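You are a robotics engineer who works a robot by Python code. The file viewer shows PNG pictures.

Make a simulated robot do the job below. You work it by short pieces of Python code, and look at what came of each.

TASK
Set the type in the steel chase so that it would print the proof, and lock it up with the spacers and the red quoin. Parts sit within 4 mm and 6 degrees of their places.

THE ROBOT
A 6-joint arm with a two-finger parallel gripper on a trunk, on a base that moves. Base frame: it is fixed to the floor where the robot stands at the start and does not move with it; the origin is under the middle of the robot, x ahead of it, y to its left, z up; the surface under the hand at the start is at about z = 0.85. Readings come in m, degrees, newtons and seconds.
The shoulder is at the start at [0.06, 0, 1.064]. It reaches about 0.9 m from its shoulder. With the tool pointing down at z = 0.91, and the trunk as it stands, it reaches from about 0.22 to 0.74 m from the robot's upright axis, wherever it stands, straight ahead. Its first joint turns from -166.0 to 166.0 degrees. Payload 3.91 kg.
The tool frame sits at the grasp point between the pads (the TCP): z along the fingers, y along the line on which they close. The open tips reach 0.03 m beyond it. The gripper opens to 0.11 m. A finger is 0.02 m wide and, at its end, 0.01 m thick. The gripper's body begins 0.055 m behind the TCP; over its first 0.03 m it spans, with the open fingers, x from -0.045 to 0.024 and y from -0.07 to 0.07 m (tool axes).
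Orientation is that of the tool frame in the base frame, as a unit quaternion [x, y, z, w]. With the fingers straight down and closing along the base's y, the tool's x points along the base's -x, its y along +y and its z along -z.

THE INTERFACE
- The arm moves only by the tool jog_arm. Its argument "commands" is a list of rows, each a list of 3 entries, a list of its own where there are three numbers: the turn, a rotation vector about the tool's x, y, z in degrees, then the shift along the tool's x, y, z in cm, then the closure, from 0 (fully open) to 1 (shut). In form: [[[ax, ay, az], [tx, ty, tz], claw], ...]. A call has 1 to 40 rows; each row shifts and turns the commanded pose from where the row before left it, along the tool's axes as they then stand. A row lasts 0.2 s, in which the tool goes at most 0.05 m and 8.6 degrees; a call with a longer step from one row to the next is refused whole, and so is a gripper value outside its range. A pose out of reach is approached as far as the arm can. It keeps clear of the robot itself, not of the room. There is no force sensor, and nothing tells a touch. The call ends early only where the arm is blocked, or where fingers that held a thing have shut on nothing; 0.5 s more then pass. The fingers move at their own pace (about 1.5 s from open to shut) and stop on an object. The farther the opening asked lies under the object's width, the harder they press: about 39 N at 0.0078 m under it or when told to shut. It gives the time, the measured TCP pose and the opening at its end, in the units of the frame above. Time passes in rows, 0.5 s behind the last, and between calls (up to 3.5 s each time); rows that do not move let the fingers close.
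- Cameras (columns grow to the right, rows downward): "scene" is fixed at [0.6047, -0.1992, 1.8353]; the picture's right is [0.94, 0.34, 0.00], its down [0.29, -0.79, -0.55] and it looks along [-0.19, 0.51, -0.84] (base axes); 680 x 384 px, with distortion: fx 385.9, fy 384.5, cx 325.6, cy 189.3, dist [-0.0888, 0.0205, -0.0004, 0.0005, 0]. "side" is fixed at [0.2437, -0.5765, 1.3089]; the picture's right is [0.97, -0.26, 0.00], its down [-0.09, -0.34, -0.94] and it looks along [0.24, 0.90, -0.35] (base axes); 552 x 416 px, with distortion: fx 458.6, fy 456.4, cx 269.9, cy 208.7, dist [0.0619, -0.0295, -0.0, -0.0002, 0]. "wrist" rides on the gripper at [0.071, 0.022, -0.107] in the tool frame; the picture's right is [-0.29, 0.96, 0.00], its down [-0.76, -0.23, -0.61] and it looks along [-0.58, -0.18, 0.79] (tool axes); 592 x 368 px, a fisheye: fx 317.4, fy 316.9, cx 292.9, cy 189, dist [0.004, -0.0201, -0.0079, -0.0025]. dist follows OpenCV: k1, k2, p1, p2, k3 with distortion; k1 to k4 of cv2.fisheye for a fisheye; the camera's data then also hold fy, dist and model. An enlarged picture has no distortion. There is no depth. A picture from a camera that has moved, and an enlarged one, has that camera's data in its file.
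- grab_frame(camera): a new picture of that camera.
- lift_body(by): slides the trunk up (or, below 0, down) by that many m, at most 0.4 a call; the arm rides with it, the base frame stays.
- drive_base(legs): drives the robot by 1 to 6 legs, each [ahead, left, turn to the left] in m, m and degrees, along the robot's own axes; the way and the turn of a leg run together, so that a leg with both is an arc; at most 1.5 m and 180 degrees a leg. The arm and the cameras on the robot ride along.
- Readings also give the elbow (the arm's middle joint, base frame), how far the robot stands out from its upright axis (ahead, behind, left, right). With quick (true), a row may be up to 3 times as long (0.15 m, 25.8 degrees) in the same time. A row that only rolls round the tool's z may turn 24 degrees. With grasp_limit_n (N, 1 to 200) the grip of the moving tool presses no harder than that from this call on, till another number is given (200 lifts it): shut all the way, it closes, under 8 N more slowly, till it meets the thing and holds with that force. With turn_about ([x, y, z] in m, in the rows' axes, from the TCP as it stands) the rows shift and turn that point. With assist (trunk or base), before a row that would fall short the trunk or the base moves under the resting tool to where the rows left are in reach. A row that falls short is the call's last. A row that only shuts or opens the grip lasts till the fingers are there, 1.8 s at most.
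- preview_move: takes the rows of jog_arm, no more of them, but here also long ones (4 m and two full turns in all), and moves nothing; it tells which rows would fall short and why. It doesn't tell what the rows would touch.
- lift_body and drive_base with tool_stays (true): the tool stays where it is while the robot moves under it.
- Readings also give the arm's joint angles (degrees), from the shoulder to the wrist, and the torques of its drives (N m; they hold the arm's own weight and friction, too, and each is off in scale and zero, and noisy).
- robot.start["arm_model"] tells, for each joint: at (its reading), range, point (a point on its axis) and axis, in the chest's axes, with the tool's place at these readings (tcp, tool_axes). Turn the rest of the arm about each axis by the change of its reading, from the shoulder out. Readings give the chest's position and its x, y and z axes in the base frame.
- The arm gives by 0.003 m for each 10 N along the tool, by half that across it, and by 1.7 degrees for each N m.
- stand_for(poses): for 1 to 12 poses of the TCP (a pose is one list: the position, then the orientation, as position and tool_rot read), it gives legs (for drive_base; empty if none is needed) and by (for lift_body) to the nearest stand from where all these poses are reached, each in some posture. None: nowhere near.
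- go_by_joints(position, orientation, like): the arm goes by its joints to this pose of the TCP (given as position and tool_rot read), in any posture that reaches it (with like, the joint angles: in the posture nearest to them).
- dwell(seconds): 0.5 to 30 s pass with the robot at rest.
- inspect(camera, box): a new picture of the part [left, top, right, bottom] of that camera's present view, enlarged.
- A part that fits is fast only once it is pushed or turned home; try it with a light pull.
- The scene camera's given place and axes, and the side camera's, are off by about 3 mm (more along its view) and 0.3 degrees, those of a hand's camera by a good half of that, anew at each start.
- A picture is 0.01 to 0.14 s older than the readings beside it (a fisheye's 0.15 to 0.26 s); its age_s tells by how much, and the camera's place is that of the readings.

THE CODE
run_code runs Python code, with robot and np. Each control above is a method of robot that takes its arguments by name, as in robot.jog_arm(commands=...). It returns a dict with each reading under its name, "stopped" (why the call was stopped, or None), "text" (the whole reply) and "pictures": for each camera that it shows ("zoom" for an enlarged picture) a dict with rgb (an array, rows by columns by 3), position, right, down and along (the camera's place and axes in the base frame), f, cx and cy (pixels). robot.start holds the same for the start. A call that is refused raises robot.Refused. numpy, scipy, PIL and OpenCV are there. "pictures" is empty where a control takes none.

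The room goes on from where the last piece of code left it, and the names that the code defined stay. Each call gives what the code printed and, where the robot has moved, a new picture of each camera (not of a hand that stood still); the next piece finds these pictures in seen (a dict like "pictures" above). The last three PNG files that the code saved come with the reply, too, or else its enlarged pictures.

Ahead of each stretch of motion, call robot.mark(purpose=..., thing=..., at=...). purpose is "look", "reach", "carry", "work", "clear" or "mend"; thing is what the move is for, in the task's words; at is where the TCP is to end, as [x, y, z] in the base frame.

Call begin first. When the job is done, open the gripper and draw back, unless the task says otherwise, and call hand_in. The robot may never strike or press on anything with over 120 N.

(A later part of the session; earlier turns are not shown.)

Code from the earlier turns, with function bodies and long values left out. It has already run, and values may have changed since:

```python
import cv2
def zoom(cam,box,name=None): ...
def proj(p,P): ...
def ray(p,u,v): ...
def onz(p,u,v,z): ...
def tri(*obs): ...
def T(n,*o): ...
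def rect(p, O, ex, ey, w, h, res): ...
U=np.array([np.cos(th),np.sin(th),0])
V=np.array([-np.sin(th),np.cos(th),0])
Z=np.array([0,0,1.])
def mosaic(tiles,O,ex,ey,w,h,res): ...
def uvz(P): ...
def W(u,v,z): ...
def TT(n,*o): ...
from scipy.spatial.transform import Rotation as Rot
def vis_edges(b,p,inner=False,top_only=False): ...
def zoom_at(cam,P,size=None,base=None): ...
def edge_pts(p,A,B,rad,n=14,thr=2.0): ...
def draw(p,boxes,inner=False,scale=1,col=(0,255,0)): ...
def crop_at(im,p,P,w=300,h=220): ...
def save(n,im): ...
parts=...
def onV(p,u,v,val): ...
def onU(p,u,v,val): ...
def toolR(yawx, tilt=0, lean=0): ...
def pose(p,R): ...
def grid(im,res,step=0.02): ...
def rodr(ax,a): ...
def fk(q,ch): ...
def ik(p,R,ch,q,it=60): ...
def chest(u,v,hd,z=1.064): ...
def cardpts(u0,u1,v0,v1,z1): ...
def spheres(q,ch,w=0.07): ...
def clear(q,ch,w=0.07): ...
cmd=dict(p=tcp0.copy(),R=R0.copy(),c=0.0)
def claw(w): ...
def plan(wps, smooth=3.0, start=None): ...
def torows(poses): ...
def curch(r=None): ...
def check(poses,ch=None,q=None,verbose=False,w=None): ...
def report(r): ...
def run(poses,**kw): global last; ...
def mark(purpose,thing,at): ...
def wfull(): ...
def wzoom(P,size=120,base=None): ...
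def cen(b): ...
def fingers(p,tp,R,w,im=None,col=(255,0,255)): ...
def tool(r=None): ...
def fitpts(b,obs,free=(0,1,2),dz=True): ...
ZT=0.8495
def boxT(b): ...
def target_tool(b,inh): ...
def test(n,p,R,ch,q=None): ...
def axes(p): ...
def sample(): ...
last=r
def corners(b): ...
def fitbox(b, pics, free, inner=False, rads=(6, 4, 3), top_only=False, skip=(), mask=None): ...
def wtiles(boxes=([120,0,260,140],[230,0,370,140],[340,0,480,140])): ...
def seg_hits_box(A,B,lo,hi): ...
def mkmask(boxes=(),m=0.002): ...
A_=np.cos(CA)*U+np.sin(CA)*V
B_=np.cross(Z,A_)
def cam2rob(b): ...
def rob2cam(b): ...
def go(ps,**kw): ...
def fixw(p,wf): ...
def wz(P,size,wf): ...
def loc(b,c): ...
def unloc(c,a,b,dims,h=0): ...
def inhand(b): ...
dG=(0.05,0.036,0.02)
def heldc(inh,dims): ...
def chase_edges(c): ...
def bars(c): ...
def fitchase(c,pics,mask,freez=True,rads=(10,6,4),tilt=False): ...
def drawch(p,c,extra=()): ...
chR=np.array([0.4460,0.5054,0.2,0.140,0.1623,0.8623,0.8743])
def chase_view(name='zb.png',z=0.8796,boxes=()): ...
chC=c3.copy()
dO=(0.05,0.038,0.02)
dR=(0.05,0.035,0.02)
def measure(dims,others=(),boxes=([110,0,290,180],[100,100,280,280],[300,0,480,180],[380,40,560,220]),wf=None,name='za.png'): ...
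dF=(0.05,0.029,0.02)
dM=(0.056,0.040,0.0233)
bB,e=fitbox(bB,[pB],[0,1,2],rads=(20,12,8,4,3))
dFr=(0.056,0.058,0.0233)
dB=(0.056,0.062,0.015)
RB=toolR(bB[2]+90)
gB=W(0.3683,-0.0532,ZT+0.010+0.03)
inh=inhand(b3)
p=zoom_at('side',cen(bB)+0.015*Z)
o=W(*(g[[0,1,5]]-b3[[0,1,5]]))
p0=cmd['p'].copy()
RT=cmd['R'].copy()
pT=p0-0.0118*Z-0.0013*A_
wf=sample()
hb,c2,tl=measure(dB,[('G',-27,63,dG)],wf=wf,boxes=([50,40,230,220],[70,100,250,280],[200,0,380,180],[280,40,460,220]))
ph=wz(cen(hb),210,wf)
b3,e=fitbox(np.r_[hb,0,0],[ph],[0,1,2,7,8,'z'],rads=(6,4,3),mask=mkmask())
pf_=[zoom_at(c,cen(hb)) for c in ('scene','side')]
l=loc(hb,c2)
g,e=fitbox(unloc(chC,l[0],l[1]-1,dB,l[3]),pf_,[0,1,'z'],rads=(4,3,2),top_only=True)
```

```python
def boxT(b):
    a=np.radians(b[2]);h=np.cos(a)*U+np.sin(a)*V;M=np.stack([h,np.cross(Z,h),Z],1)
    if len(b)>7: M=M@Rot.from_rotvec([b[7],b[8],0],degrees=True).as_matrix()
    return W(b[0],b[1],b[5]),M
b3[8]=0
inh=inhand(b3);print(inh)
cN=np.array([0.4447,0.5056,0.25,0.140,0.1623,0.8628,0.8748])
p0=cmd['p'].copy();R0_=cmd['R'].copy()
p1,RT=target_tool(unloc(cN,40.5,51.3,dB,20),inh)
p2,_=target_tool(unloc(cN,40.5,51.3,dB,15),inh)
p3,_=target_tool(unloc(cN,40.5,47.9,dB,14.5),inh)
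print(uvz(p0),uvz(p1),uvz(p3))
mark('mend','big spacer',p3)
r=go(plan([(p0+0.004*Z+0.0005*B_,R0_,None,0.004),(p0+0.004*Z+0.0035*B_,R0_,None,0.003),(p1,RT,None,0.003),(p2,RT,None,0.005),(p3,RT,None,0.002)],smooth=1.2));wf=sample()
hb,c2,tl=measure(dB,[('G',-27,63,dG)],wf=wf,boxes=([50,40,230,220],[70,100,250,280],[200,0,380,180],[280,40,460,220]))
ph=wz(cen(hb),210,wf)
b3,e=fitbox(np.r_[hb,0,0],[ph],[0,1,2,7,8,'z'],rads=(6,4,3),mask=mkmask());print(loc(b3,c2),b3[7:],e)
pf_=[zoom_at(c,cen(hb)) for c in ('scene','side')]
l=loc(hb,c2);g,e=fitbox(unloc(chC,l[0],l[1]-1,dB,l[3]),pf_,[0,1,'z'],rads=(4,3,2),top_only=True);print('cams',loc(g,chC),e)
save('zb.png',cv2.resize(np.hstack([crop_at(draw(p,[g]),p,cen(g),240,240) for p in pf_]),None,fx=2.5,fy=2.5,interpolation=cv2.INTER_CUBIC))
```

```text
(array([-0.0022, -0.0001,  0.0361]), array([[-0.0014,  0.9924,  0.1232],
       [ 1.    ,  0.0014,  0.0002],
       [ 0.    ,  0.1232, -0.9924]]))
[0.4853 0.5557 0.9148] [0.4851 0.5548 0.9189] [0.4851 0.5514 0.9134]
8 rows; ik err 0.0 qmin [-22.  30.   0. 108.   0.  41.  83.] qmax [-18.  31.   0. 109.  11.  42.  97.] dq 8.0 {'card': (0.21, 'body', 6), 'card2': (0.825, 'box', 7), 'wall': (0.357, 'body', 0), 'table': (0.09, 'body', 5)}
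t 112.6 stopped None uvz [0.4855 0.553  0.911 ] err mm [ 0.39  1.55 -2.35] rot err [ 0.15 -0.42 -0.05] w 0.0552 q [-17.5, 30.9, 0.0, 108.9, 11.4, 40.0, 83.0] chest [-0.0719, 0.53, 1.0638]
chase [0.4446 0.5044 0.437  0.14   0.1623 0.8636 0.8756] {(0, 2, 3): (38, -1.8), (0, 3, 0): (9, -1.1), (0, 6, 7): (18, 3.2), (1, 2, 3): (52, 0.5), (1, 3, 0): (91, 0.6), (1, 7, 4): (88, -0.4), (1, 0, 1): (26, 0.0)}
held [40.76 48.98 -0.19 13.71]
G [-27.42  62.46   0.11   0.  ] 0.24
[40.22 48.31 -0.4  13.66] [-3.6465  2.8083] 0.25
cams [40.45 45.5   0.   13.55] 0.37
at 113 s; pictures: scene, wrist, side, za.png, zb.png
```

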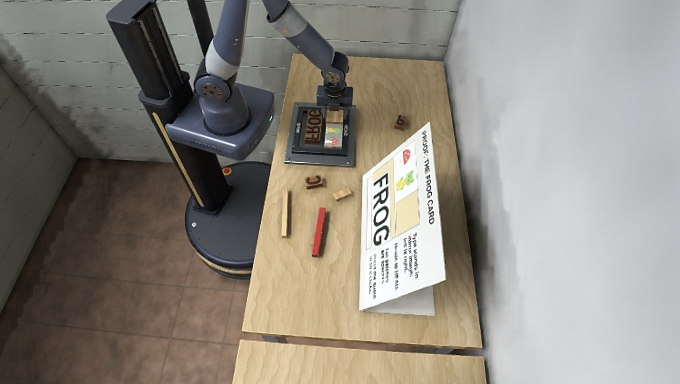

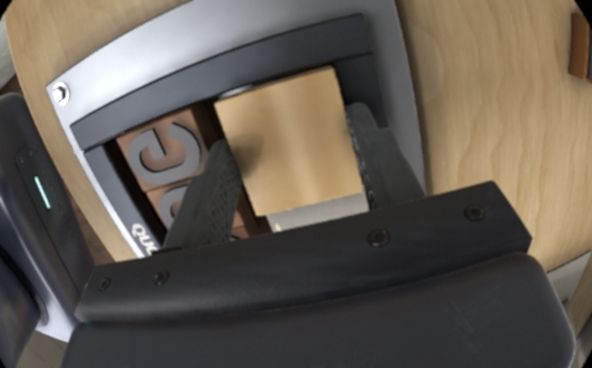

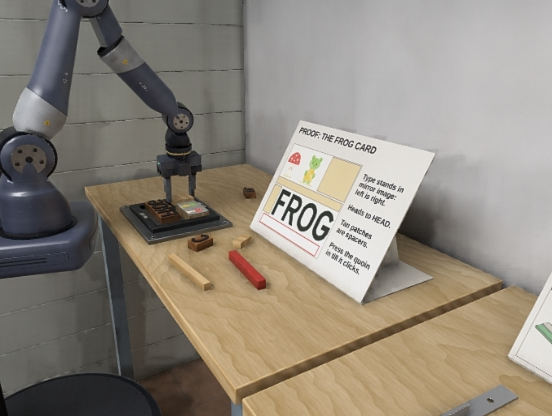

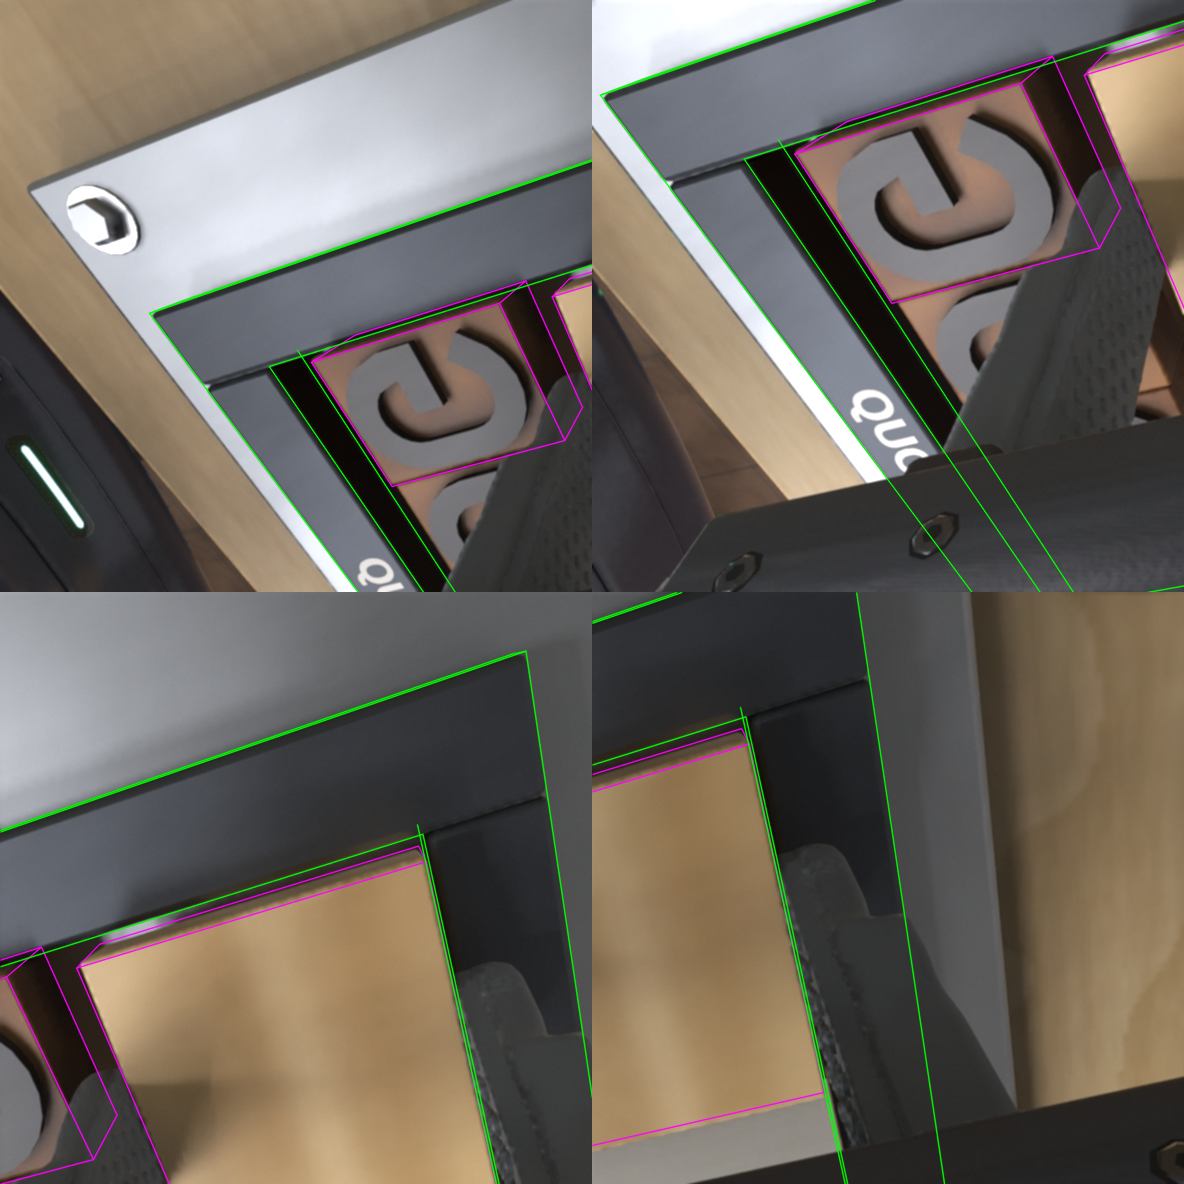

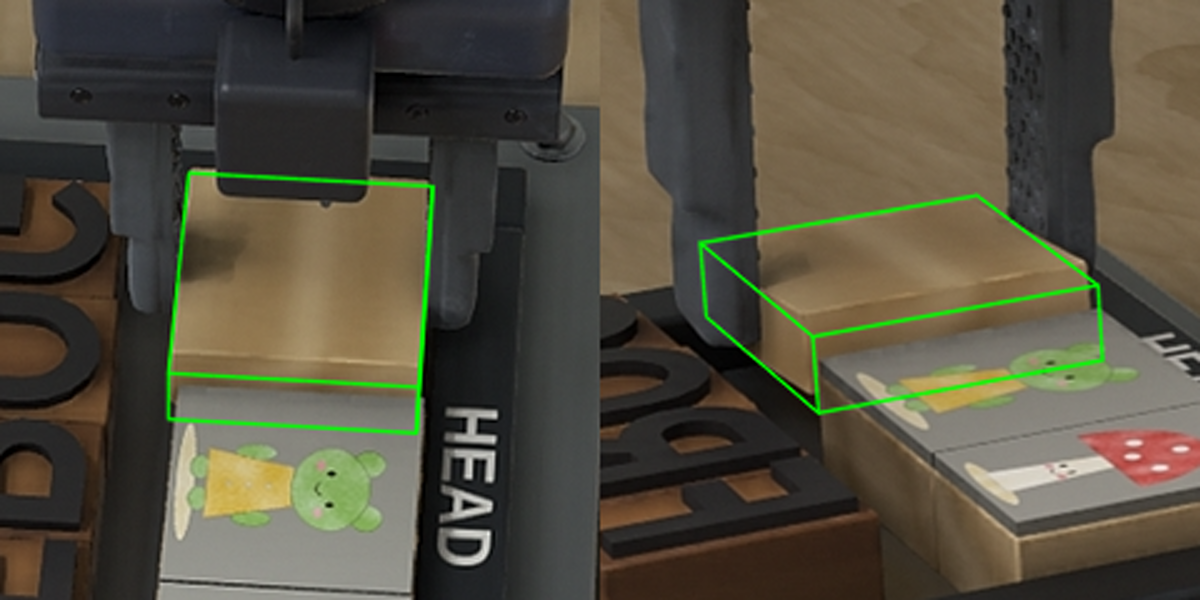

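```python
def uncrop(p,P,x,y,s=2.5,w=240,h=240):
    u,v=np.round(proj(p,P));return (u-w/2+(x+.5)/s-.5,v-h/2+(y+.5)/s-.5)
c_=cen(g)
obs=[(pf_[0],2,uncrop(pf_[0],c_,171,350)),(pf_[0],1,uncrop(pf_[0],c_,418,363)),(pf_[0],3,uncrop(pf_[0],c_,188,168)),(pf_[0],0,uncrop(pf_[0],c_,433,181)),(pf_[1],2,uncrop(pf_[1],c_,208,312)),(pf_[1],1,uncrop(pf_[1],c_,488,263)),(pf_[1],6,uncrop(pf_[1],c_,213,392))]
g2,e=fitpts(np.r_[g,0,0],obs,free=(0,1,7));print(loc(g2,chC),g2[7:],e)
g2,e=fitbox(g2,pf_,[0,1,7,'z'],rads=(2,2),skip=[(5,6)]);print(loc(g2,chC),g2[7:],e)
def lcorn(b,c):
    o,R=boxT(c);return np.round(1000*(corners(b)-o)@R,1)
print(lcorn(g2,chC)[4:])
b4,e=fitbox(np.r_[hb,-3,0],[ph],[0,1,2,7,'z'],rads=(6,4,3),mask=mkmask());print(loc(b4,c2),b4[7:],e);print(lcorn(b4,c2)[4:])
save('za.png',draw(ph,[b4],scale=2))
save('zb.png',cv2.resize(np.hstack([crop_at(draw(p,[g2]),p,cen(g),240,240) for p in pf_]),None,fx=2.5,fy=2.5,interpolation=cv2.INTER_CUBIC))
```

```text
[40.53 47.7   0.   14.36] [-4.9122  0.    ] 1.365459560318783
[40.21 47.69  0.   14.47] [-4.1061  0.    ] 0.4
[[68.2 78.6 12.3]
 [68.2 16.8 16.7]
 [12.2 16.8 16.7]
 [12.2 78.6 12.3]]
[40.87 48.45 -0.05 14.62] [-3.8376  0.    ] 0.28
[[68.9 79.4 12.5]
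 [68.8 17.5 16.7]
 [12.8 17.5 16.7]
 [12.9 79.4 12.5]]
at 113 s; pictures: za.png, zb.png
```

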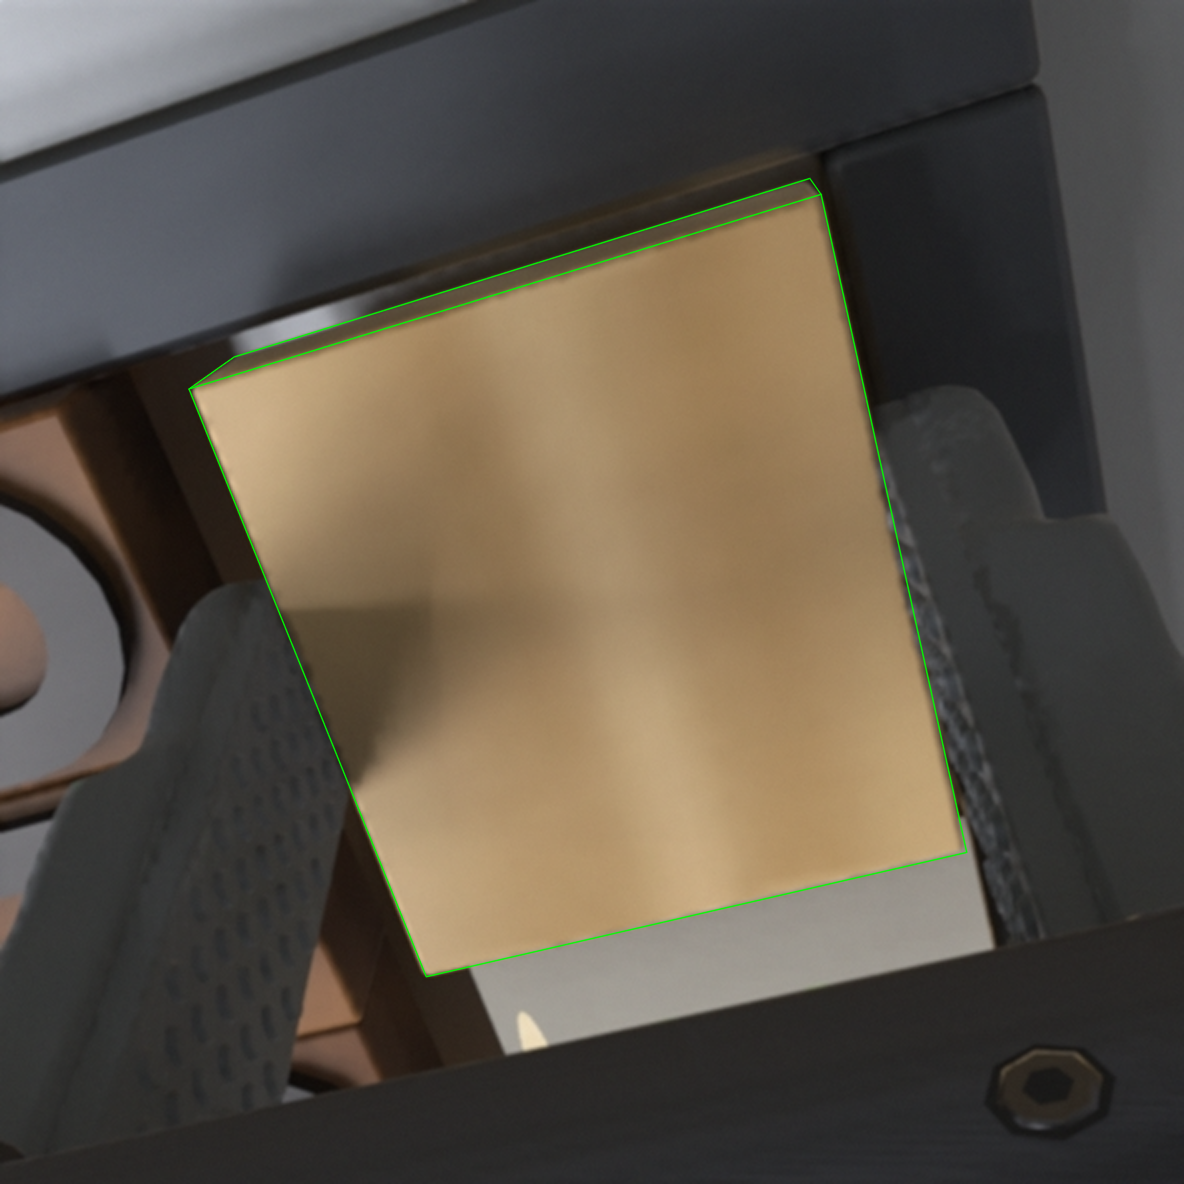

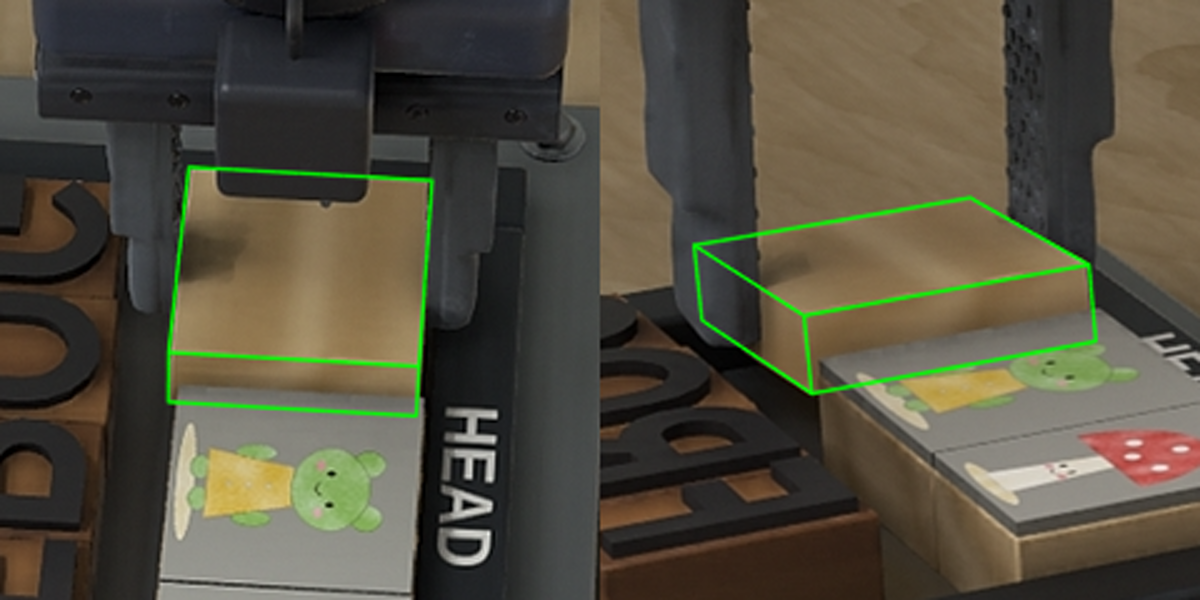

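```python
inh=inhand(b4)
def tipz(p,R): return (p+R@np.array([0,0,0.03]))[2]-0.01*abs(R[2,0])
p0=cmd['p'].copy();R0_=cmd['R'].copy()
l=loc(b4,c2)
p1,R1=target_tool(np.r_[unloc(c2,l[0]-0.2,l[1]+0.6,dB,10.5),-3,0],inh)
pT,RT=target_tool(np.r_[unloc(c2,42.6,l[1]+1.0,dB,7.5),-1.5,0],inh)
print((tipz(pT,RT)-c2[5])*1000)
pT[2]+=c2[5]+0.0126-tipz(pT,RT)
mark('carry','big spacer',pT)
r=go(plan([(p1,R1,None,0.003),(pT,RT,None,0.002)],smooth=1.2));wf=sample()
hb,c2,tl=measure(dB,[('G',-27,63,dG)],wf=wf,boxes=([50,40,230,220],[70,100,250,280],[200,0,380,180],[280,40,460,220]),name='zc.png')
ph=wz(cen(hb),210,wf)
b4,e=fitbox(np.r_[hb,-1.5,0],[ph],[0,1,2,7,'z'],rads=(6,4,3),mask=mkmask(),top_only=True);print(loc(b4,c2),b4[7:],e);print(lcorn(b4,c2)[4:])
save('za.png',draw(ph,[b4]))
pf_=[zoom_at(c,cen(hb)) for c in ('scene','side')]
save('zb.png',cv2.resize(np.hstack([crop_at(p['rgb'],p,cen(hb),240,240) for p in pf_]),None,fx=2.5,fy=2.5,interpolation=cv2.INTER_CUBIC))
```

```text
11.310528610342207
4 rows; ik err 0.0 qmin [-17.  31.   0. 109.  11.  40.  79.] qmax [-16.  32.   0. 109.  15.  41.  83.] dq 2.0 {'card': (0.204, 'box', 3), 'card2': (0.82, 'box', 3), 'wall': (0.355, 'body', 3), 'table': (0.083, 'body', 3)}
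t 113.7 stopped None uvz [0.4875 0.5513 0.9066] err mm [ 0.67  0.26 -0.82] rot err [ 0.04 -0.34  0.08] w 0.0552 q [-16.1, 32.1, 0.0, 108.8, 15.0, 39.5, 78.6] chest [-0.0718, 0.5298, 1.0638]
chase [0.4459 0.5054 0.4205 0.14   0.1623 0.8635 0.8755] {(0, 2, 3): (39, 3.4), (0, 3, 0): (9, -1.0), (0, 6, 7): (22, 2.4), (1, 2, 3): (49, -0.3), (1, 3, 0): (90, 0.0), (1, 0, 1): (26, 0.2)}
held [41.29 48.48  0.02  8.86]
G [-27.32  62.5    0.15   0.  ] 0.26
[41.29 48.25 -0.03  8.89] [-2.2867  0.    ] 0.21
[[69.3 79.2  7.7]
 [69.3 17.3 10.1]
 [13.3 17.3 10.1]
 [13.3 79.2  7.7]]
at 114 s; pictures: scene, wrist, side, zc.png, za.png, zb.png
```

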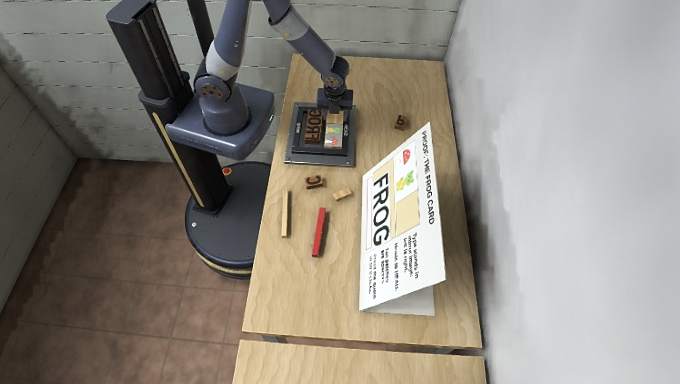

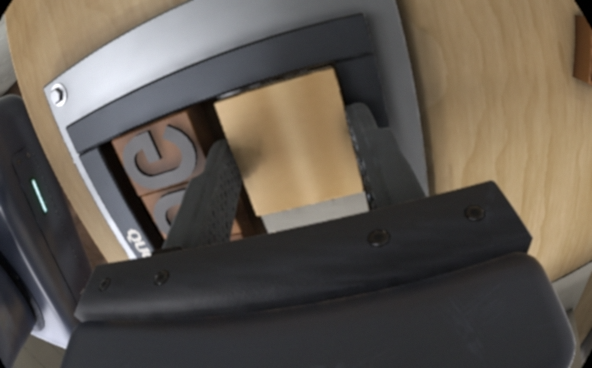

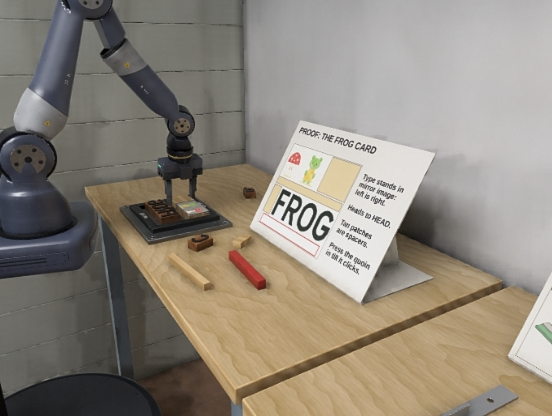

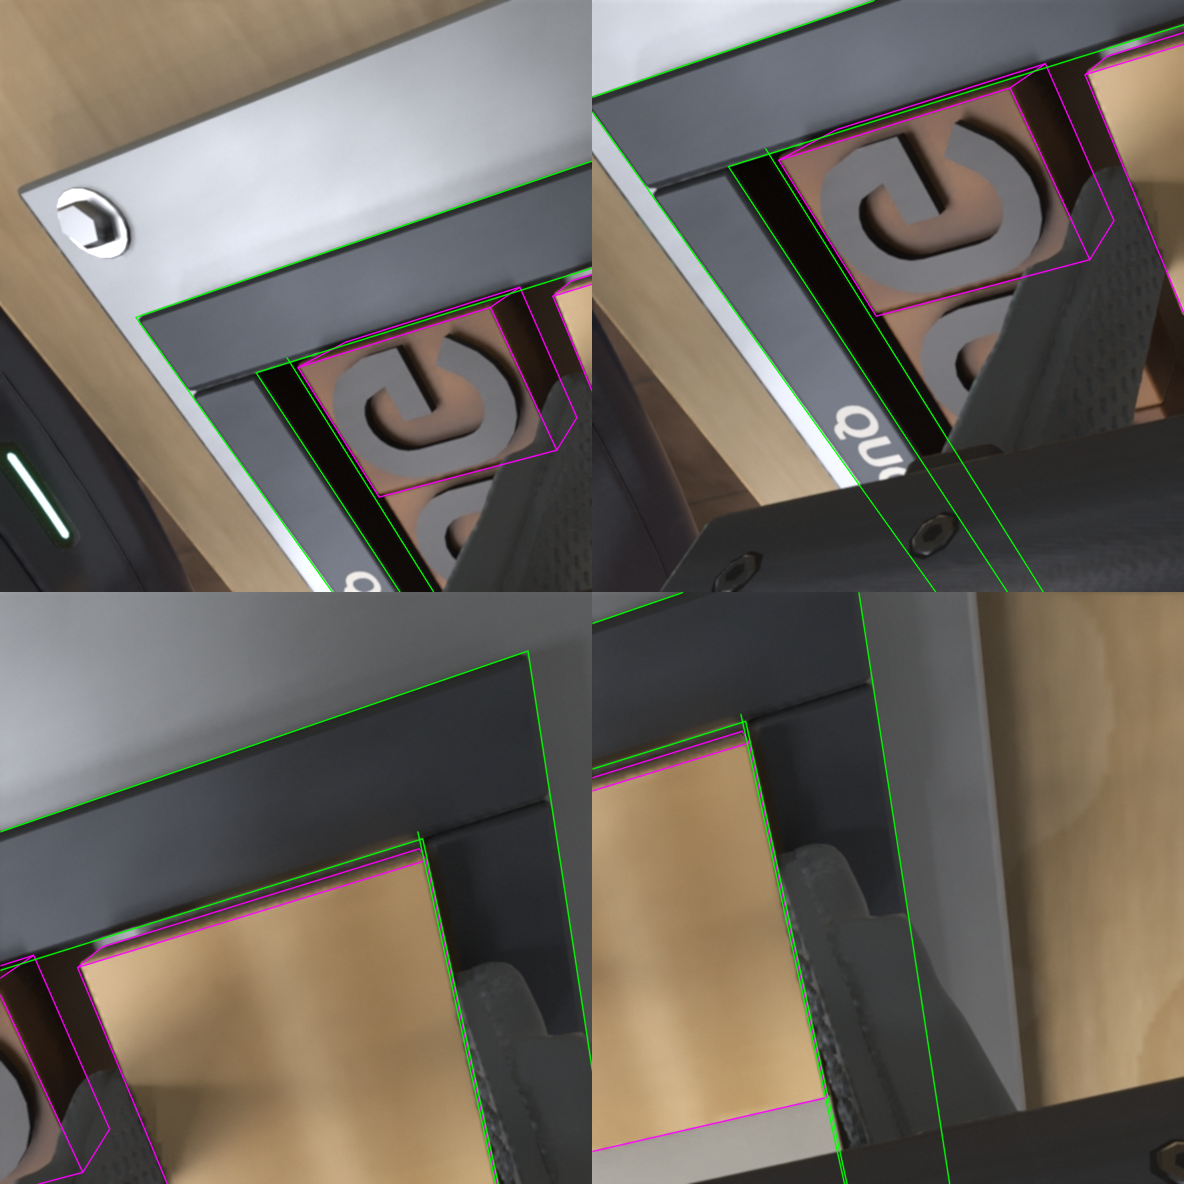

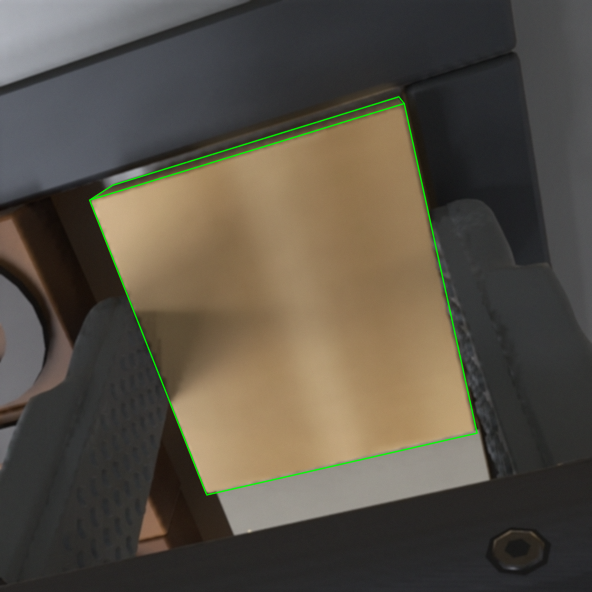

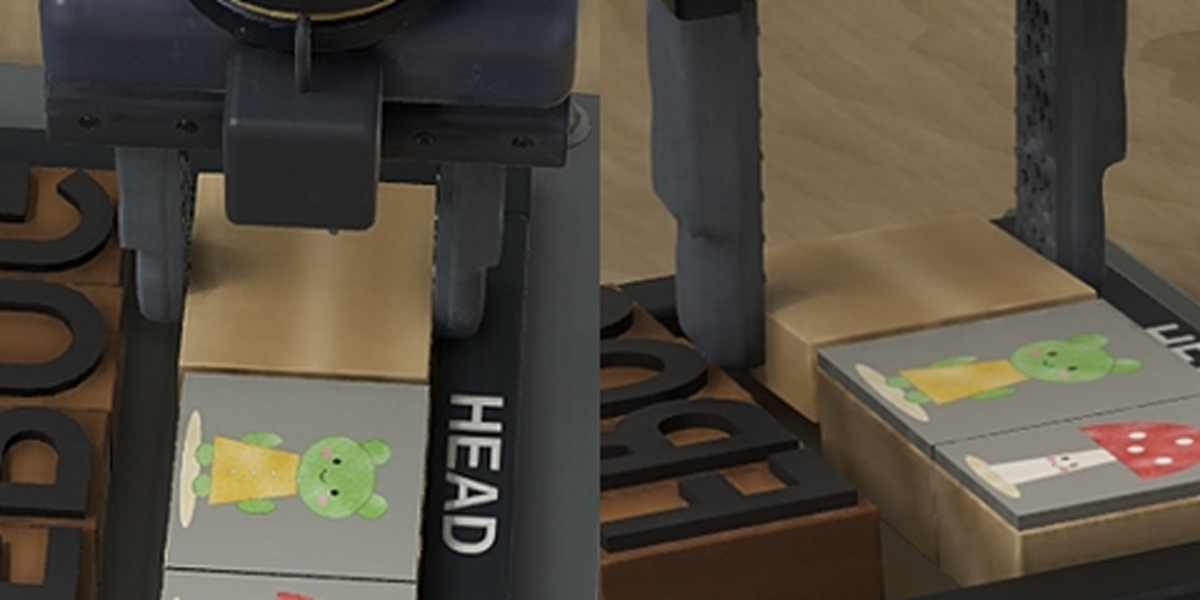

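```python
pT=cmd['p']+0.0007*B_+0.0007*A_
r=run([(pT,RT,1.0)])
mark('clear','big spacer',pT+0.03*Z)
r=run([(pT,RT,claw(0.060))]);wf=sample()
ph=wz(cen(hb),210,wf)
b4,e=fitbox(np.r_[unloc(c2,41.8,49,dB),0,0],[ph],[0,1,2],rads=(6,4,3),mask=mkmask(),top_only=True);print(loc(b4,c2),b4[7:],e)
save('za.png',draw(ph,[b4]))
pf_=[zoom_at(c,cen(hb)) for c in ('scene','side')]
save('zb.png',cv2.resize(np.hstack([crop_at(p['rgb'],p,cen(hb),240,240) for p in pf_]),None,fx=2.5,fy=2.5,interpolation=cv2.INTER_CUBIC))
pcs=chase_view('zc.png',z=0.8746)
```

```text
t 114.1 stopped None uvz [0.4881 0.5513 0.9068] err mm [ 0.51 -0.38 -0.62] rot err [ 0.04 -0.31 -0.17] w 0.0552 q [-16.1, 32.1, 0.0, 108.7, 15.0, 39.7, 78.7] chest [-0.0718, 0.5298, 1.0638]
t 114.7 stopped None uvz [0.4885 0.5509 0.9065] err mm [ 0.92 -0.81 -0.92] rot err [ 0.13 -0.25 -0.07] w 0.0601 q [-16.0, 32.3, 0.0, 108.5, 14.9, 39.7, 78.7] chest [-0.0717, 0.5296, 1.0638]
[42.15 50.13 -0.08  0.  ] [0. 0.] 0.3
at 115 s; pictures: scene, wrist, side, za.png, zb.png, zc.png
```

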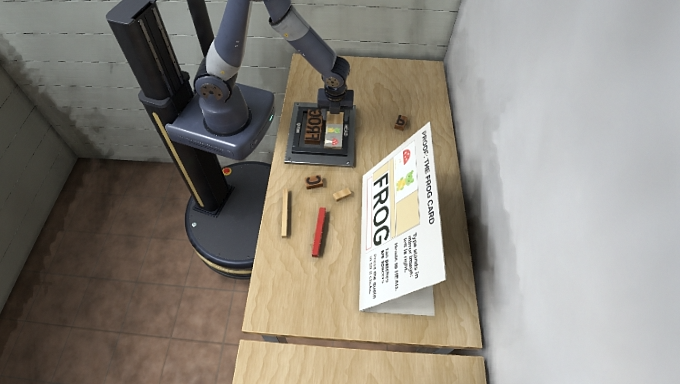

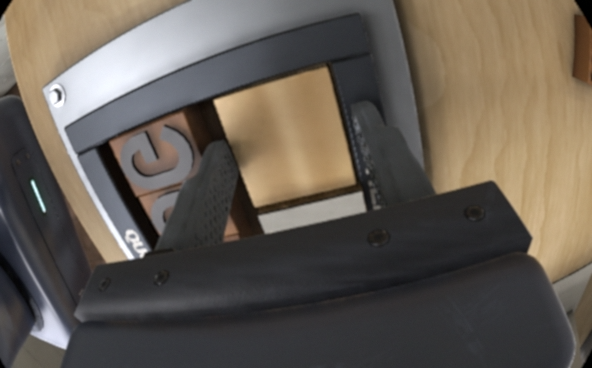

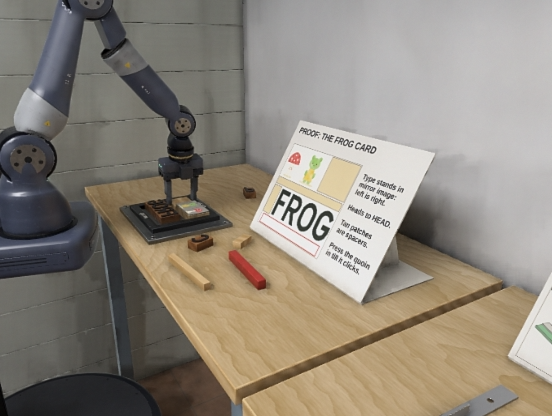

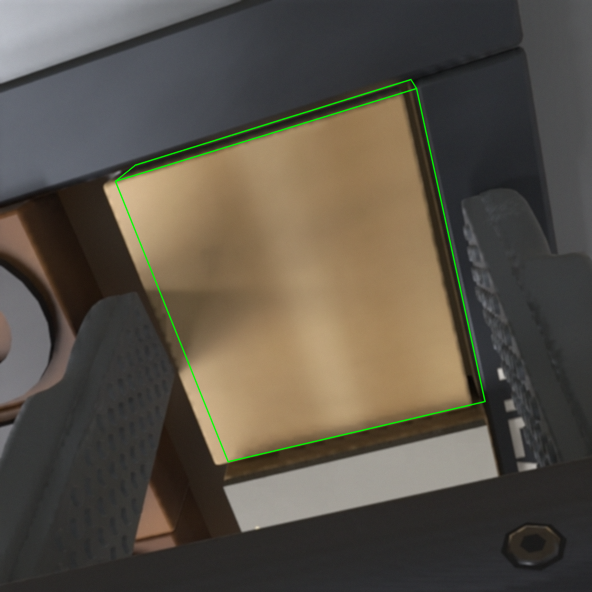

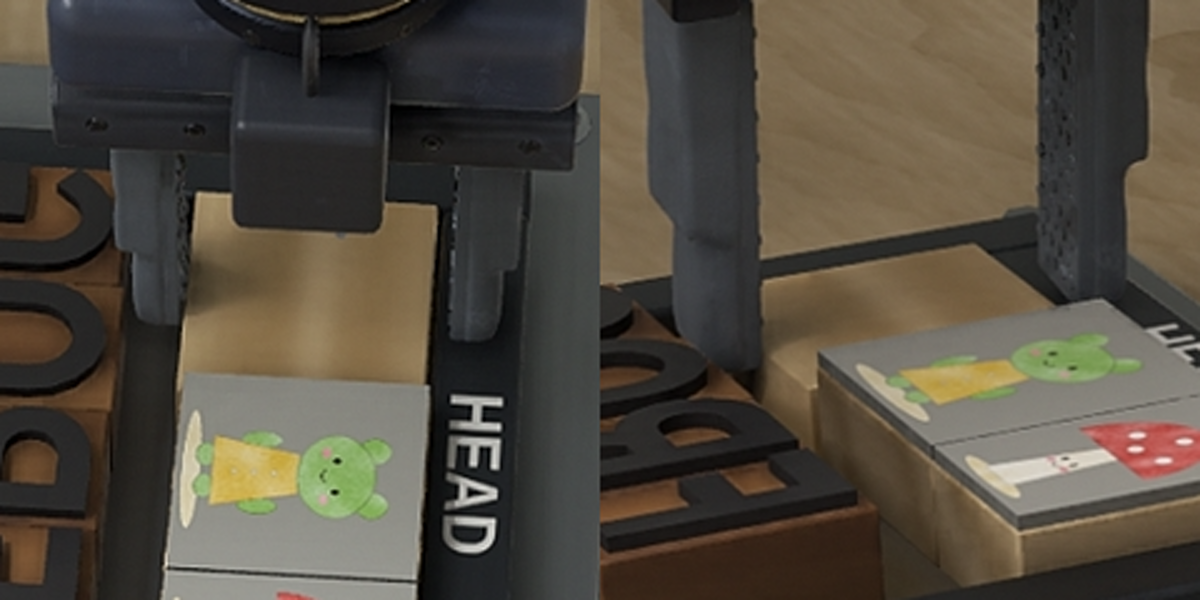

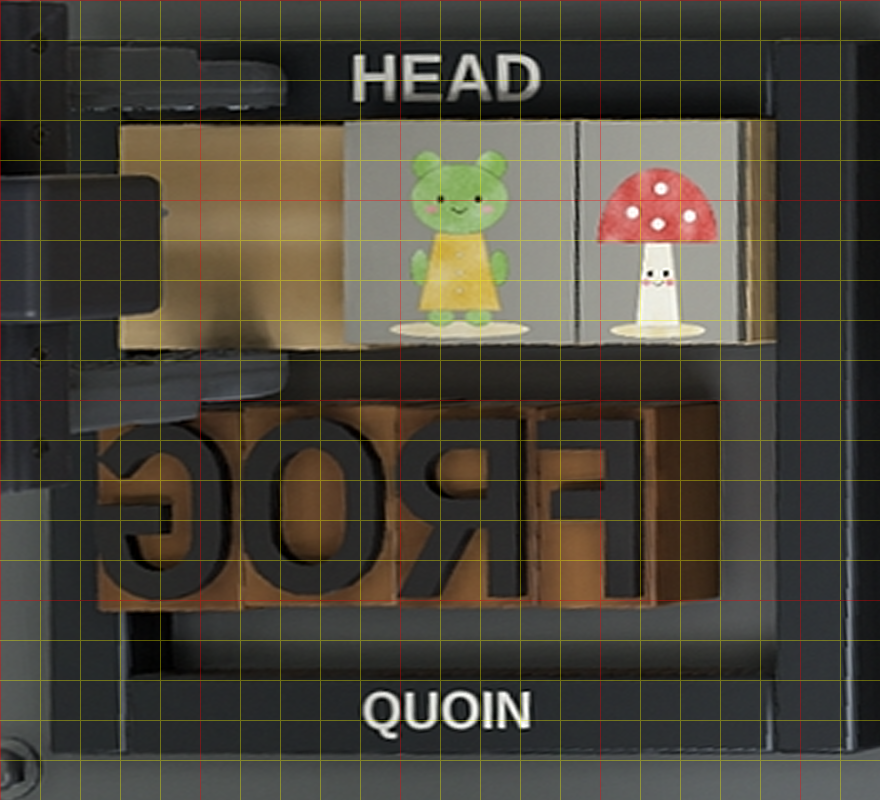

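```python
p0=cmd['p'].copy()
p1=p0+0.0024*A_-0.0004*Z;p2=p0-0.019*B_+0.001*Z
mark('work','big spacer and type O',p2)
ps=plan([(p1,RT,None,0.002)],smooth=1)
ps+=plan([(p0,RT,None,0.004),(p2,RT,None,0.012)],smooth=1,start=dict(p=p1,R=RT,c=cmd['c']))+[(p2,RT,claw(0.070))]
r=run(ps);wf=sample()
pcs=chase_view('zc.png',z=0.8746)
```

```text
t 116.6 stopped None uvz [0.4895 0.5331 0.9088] err mm [1.78 0.38 0.38] rot err [ 0.13 -0.25 -0.07] w 0.0703 q [-13.0, 32.0, 0.0, 108.4, 14.7, 40.6, 75.9] chest [-0.0717, 0.5296, 1.0638]
at 117 s; pictures: scene, wrist, side, zc.png
```

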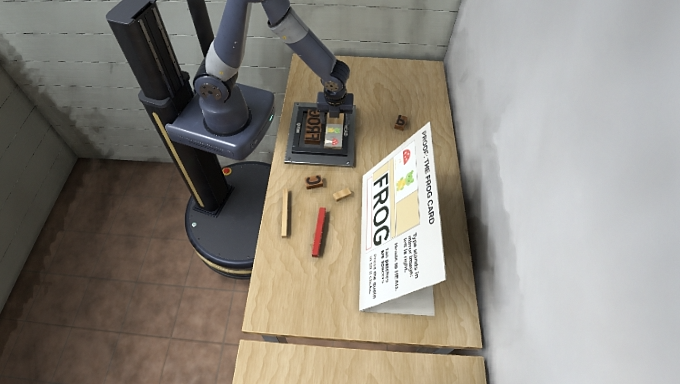

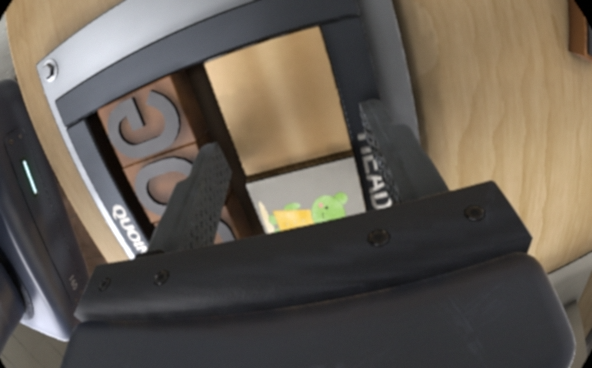

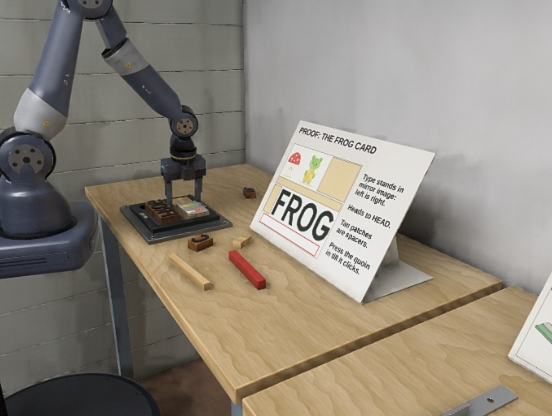

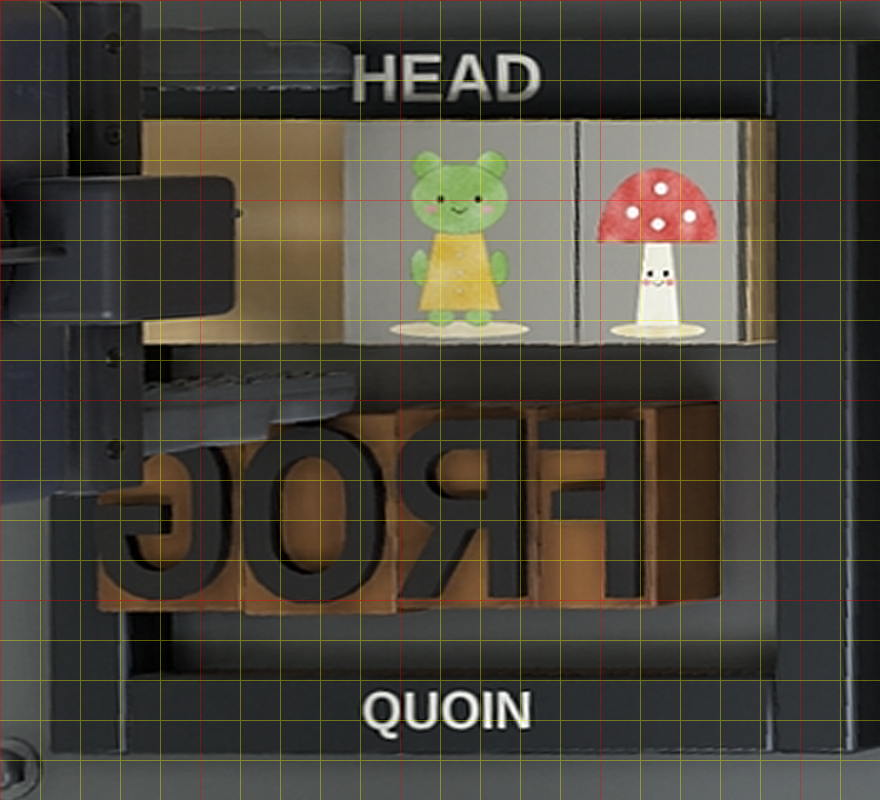

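```python
dS=(0.05,0.022,0.015);bS=np.array([0.529,0.2632,30.9,0.05,0.022,ZT+0.001,ZT+0.016])
RS=toolR(bS[2]+90);gS=W(bS[0],bS[1],ZT+0.007+0.03)
ps=plan([(cmd['p']+0.03*Z,RT,None,0.016),(gS+0.052*Z+0.04*V-0.005*U,RS,claw(0.067),0.04),(gS+0.025*Z,RS,None,0.022)])
mark('reach','small spacer',gS)
r=go(ps);wf=sample()
ph=wz(cen(bS),160,wf)
b3,e=fitbox(bS,[ph],[0,1,2],rads=(14,8,4,3),mask=mkmask());b3,e=fitbox(b3,[ph],[0,1,2,4,'z'],rads=(4,3),mask=mkmask());print(b3,e)
save('za.png',draw(ph,[b3]))
pcs=chase_view('zc.png')
```

```text
13 rows; ik err 0.0 qmin [-13.  28.   0.  85.   0.  41.  27.] qmax [ 17.  43.   0. 108.  14.  52.  77.] dq 8.0 {'card': (0.032, 'fing', 11), 'card2': (0.549, 'box', 12), 'wall': (0.319, 'body', 11), 'table': (0.085, 'body', 0)}
t 120.1 stopped None uvz [0.5296 0.2618 0.9109] err mm [ 0.62 -1.41 -0.6 ] rot err [-0.05 -0.25 -0.09] w 0.0671 q [16.6, 43.2, 0.0, 85.4, 0.1, 51.1, 27.0] chest [-0.0723, 0.5284, 1.0641]
[ 0.5277  0.2651 30.9669  0.05    0.0219  0.8512  0.8662] 0.23
at 120 s; pictures: scene, wrist, side, za.png, zc.png
```

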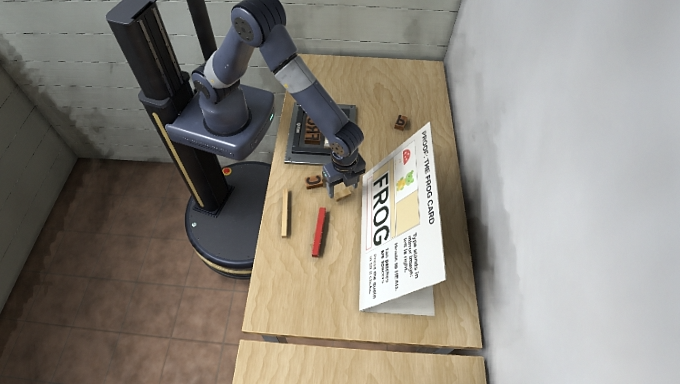

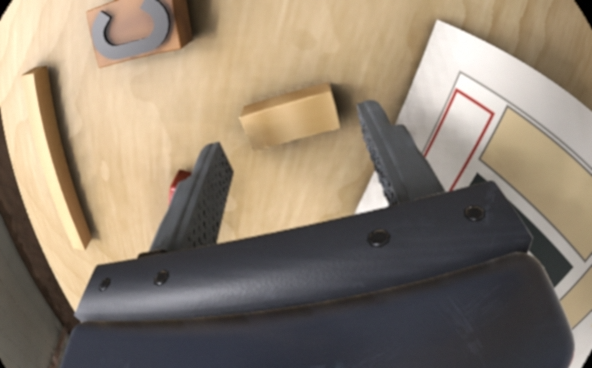

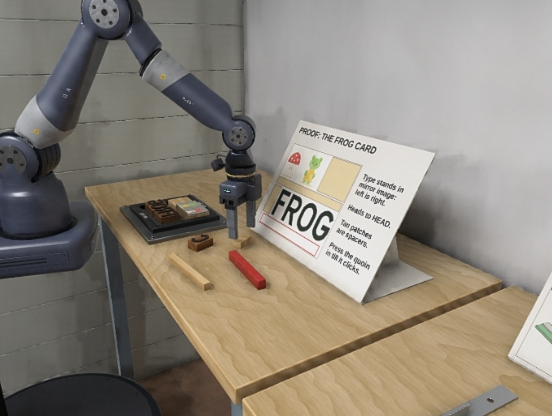

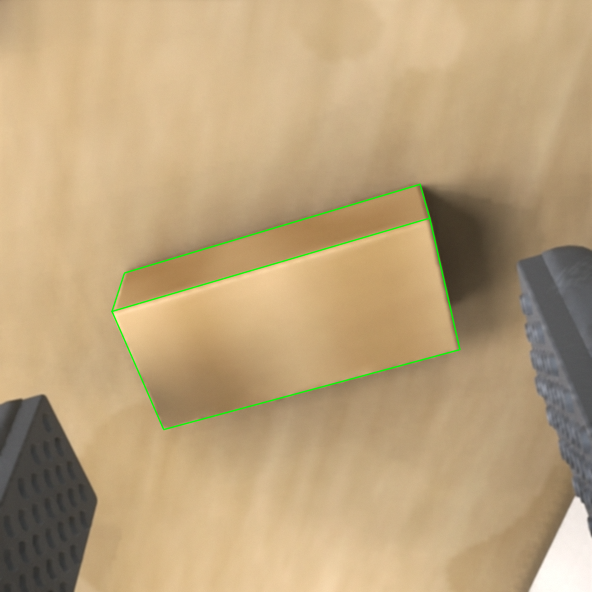

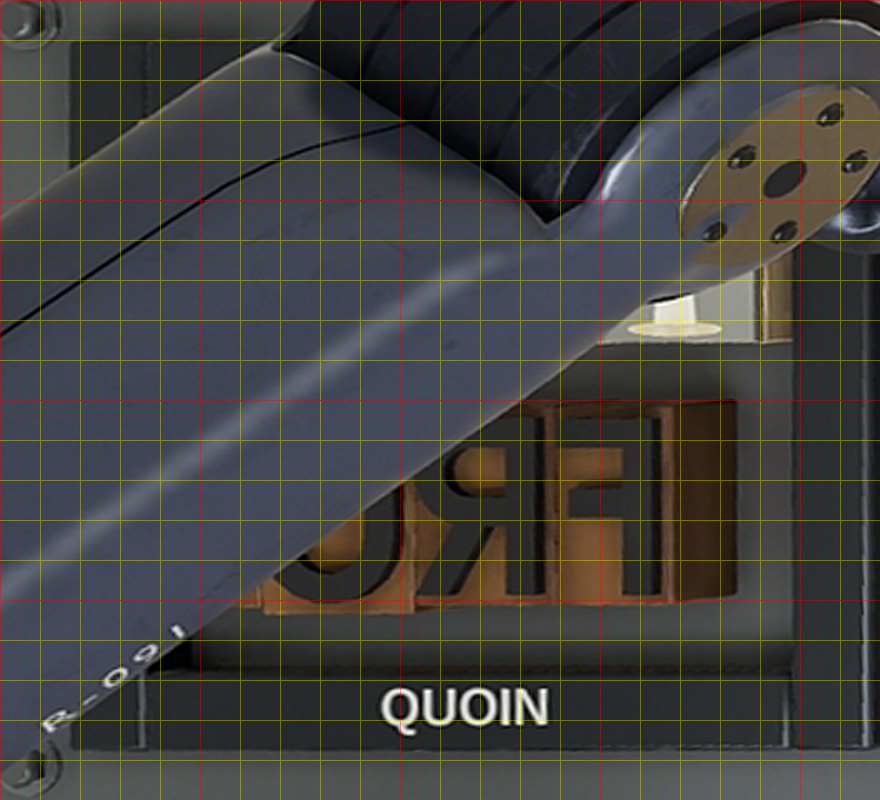

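```python
bS=b3.copy();bS[4]=0.022
gS=W(bS[0],bS[1],bS[5]+0.007+0.03)
r=go(plan([(gS,RS,None,0.014)],smooth=2)+[(gS,RS,1.0)],grasp_limit_n=20);wf=sample()
ph=wz(cen(bS),180,wf)
b3,e=fitbox(bS,[ph],[0,1,2,'z'],rads=(12,6,4,3),mask=mkmask());print(b3,e)
inh=inhand(b3);print(inh)
save('zc.png',draw(ph,[b3]))
assert 0.047<last['gripper_width']<0.0505
cN=np.array([0.4458,0.5056,0.3,0.140,0.1623,0.8628,0.8748])
pT,RT=target_tool(unloc(cN,-27.5,-72.5,dS,15),inh)
mark('carry','small spacer',pT-0.015*Z+0.003*B_)
r=go(plan([(gS+0.05*Z-0.005*U+0.005*V,RS,None,0.022),(pT+0.025*Z-0.003*V,RT,None,0.036),(pT,RT,None,0.013)]));wf=sample()
BX=([80,0,260,180],[110,100,290,280],[280,0,460,180],[330,60,510,240])
hb,c2,tl=measure(dS,[('R',-26.5,-10.5,dR),('F',-26.7,-42.8,dF),('M',42,-61,dM),('frog',42,-12,dFr)],wf=wf,boxes=BX)
pf_=[zoom_at(c,cen(hb)) for c in ('scene','side')]
l=loc(hb,c2);g,e=fitbox(unloc(chC,l[0],l[1]-1,dS,l[3]),pf_,[0,1,'z'],rads=(4,3,2));print('cams',loc(g,chC),e)
save('zb.png',cv2.resize(np.hstack([crop_at(draw(p,[g]),p,cen(g),240,240) for p in pf_]),None,fx=2.5,fy=2.5,interpolation=cv2.INTER_CUBIC))
```

```text
5 rows; ik err 0.0 qmin [16. 43.  0. 85. -0. 48. 27.] qmax [16. 46.  0. 86. -0. 51. 27.] dq 1.0 {'card': (0.021, 'fing', 3), 'card2': (0.547, 'box', 2), 'wall': (0.319, 'body', 0), 'table': (0.065, 'body', 3)}
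t 122.3 stopped None uvz [0.5293 0.2653 0.8878] err mm [ 1.58  0.24 -0.41] rot err [ 0.    0.   -0.09] w 0.0489 q [16.4, 45.7, 0.0, 86.2, 0.0, 48.1, 27.3] chest [-0.0723, 0.5285, 1.0642]
[ 0.528   0.2636 30.8515  0.05    0.022   0.8499  0.8649] 0.25
(array([-0.0014, -0.0005,  0.0383]), array([[-0.0008,  1.    ,  0.    ],
       [ 1.    ,  0.0008,  0.    ],
       [ 0.    ,  0.    , -1.    ]]))
13 rows; ik err 0.0 qmin [-0. 22.  0. 86. -0. 37. 27.] qmax [ 16.  45.   0. 119.  -0.  53.  75.] dq 9.0 {'card': (0.025, 'fing', 0), 'card2': (0.548, 'box', 0), 'wall': (0.32, 'body', 0), 'table': (0.067, 'body', 0)}
t 125.3 stopped None uvz [0.4217 0.4359 0.9157] err mm [ 2.53  1.47 -0.41] rot err [-0.09 -0.07 -0.  ] w 0.0489 q [-0.3, 24.5, 0.0, 118.7, 0.1, 36.5, 74.4] chest [-0.0727, 0.5288, 1.0641]
chase [0.4455 0.5058 0.5754 0.14   0.1623 0.8624 0.8744] {(0, 2, 3): (40, -0.3), (0, 6, 7): (46, 1.6), (1, 2, 3): (50, -0.6), (1, 1, 2): (58, 0.0), (1, 0, 1): (14, 0.4)}
held [-27.53 -72.52  -0.28  15.44]
R [-26.55 -10.66  -0.06   0.  ] 0.35
F [-26.77 -43.7   -0.26   0.  ] 0.29
M [ 41.91 -60.94  -0.24   0.  ] 0.17
frog not seen
cams [-27.42 -72.9    0.    15.66] 0.44
at 125 s; pictures: scene, wrist, side, zc.png, za.png, zb.png
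```

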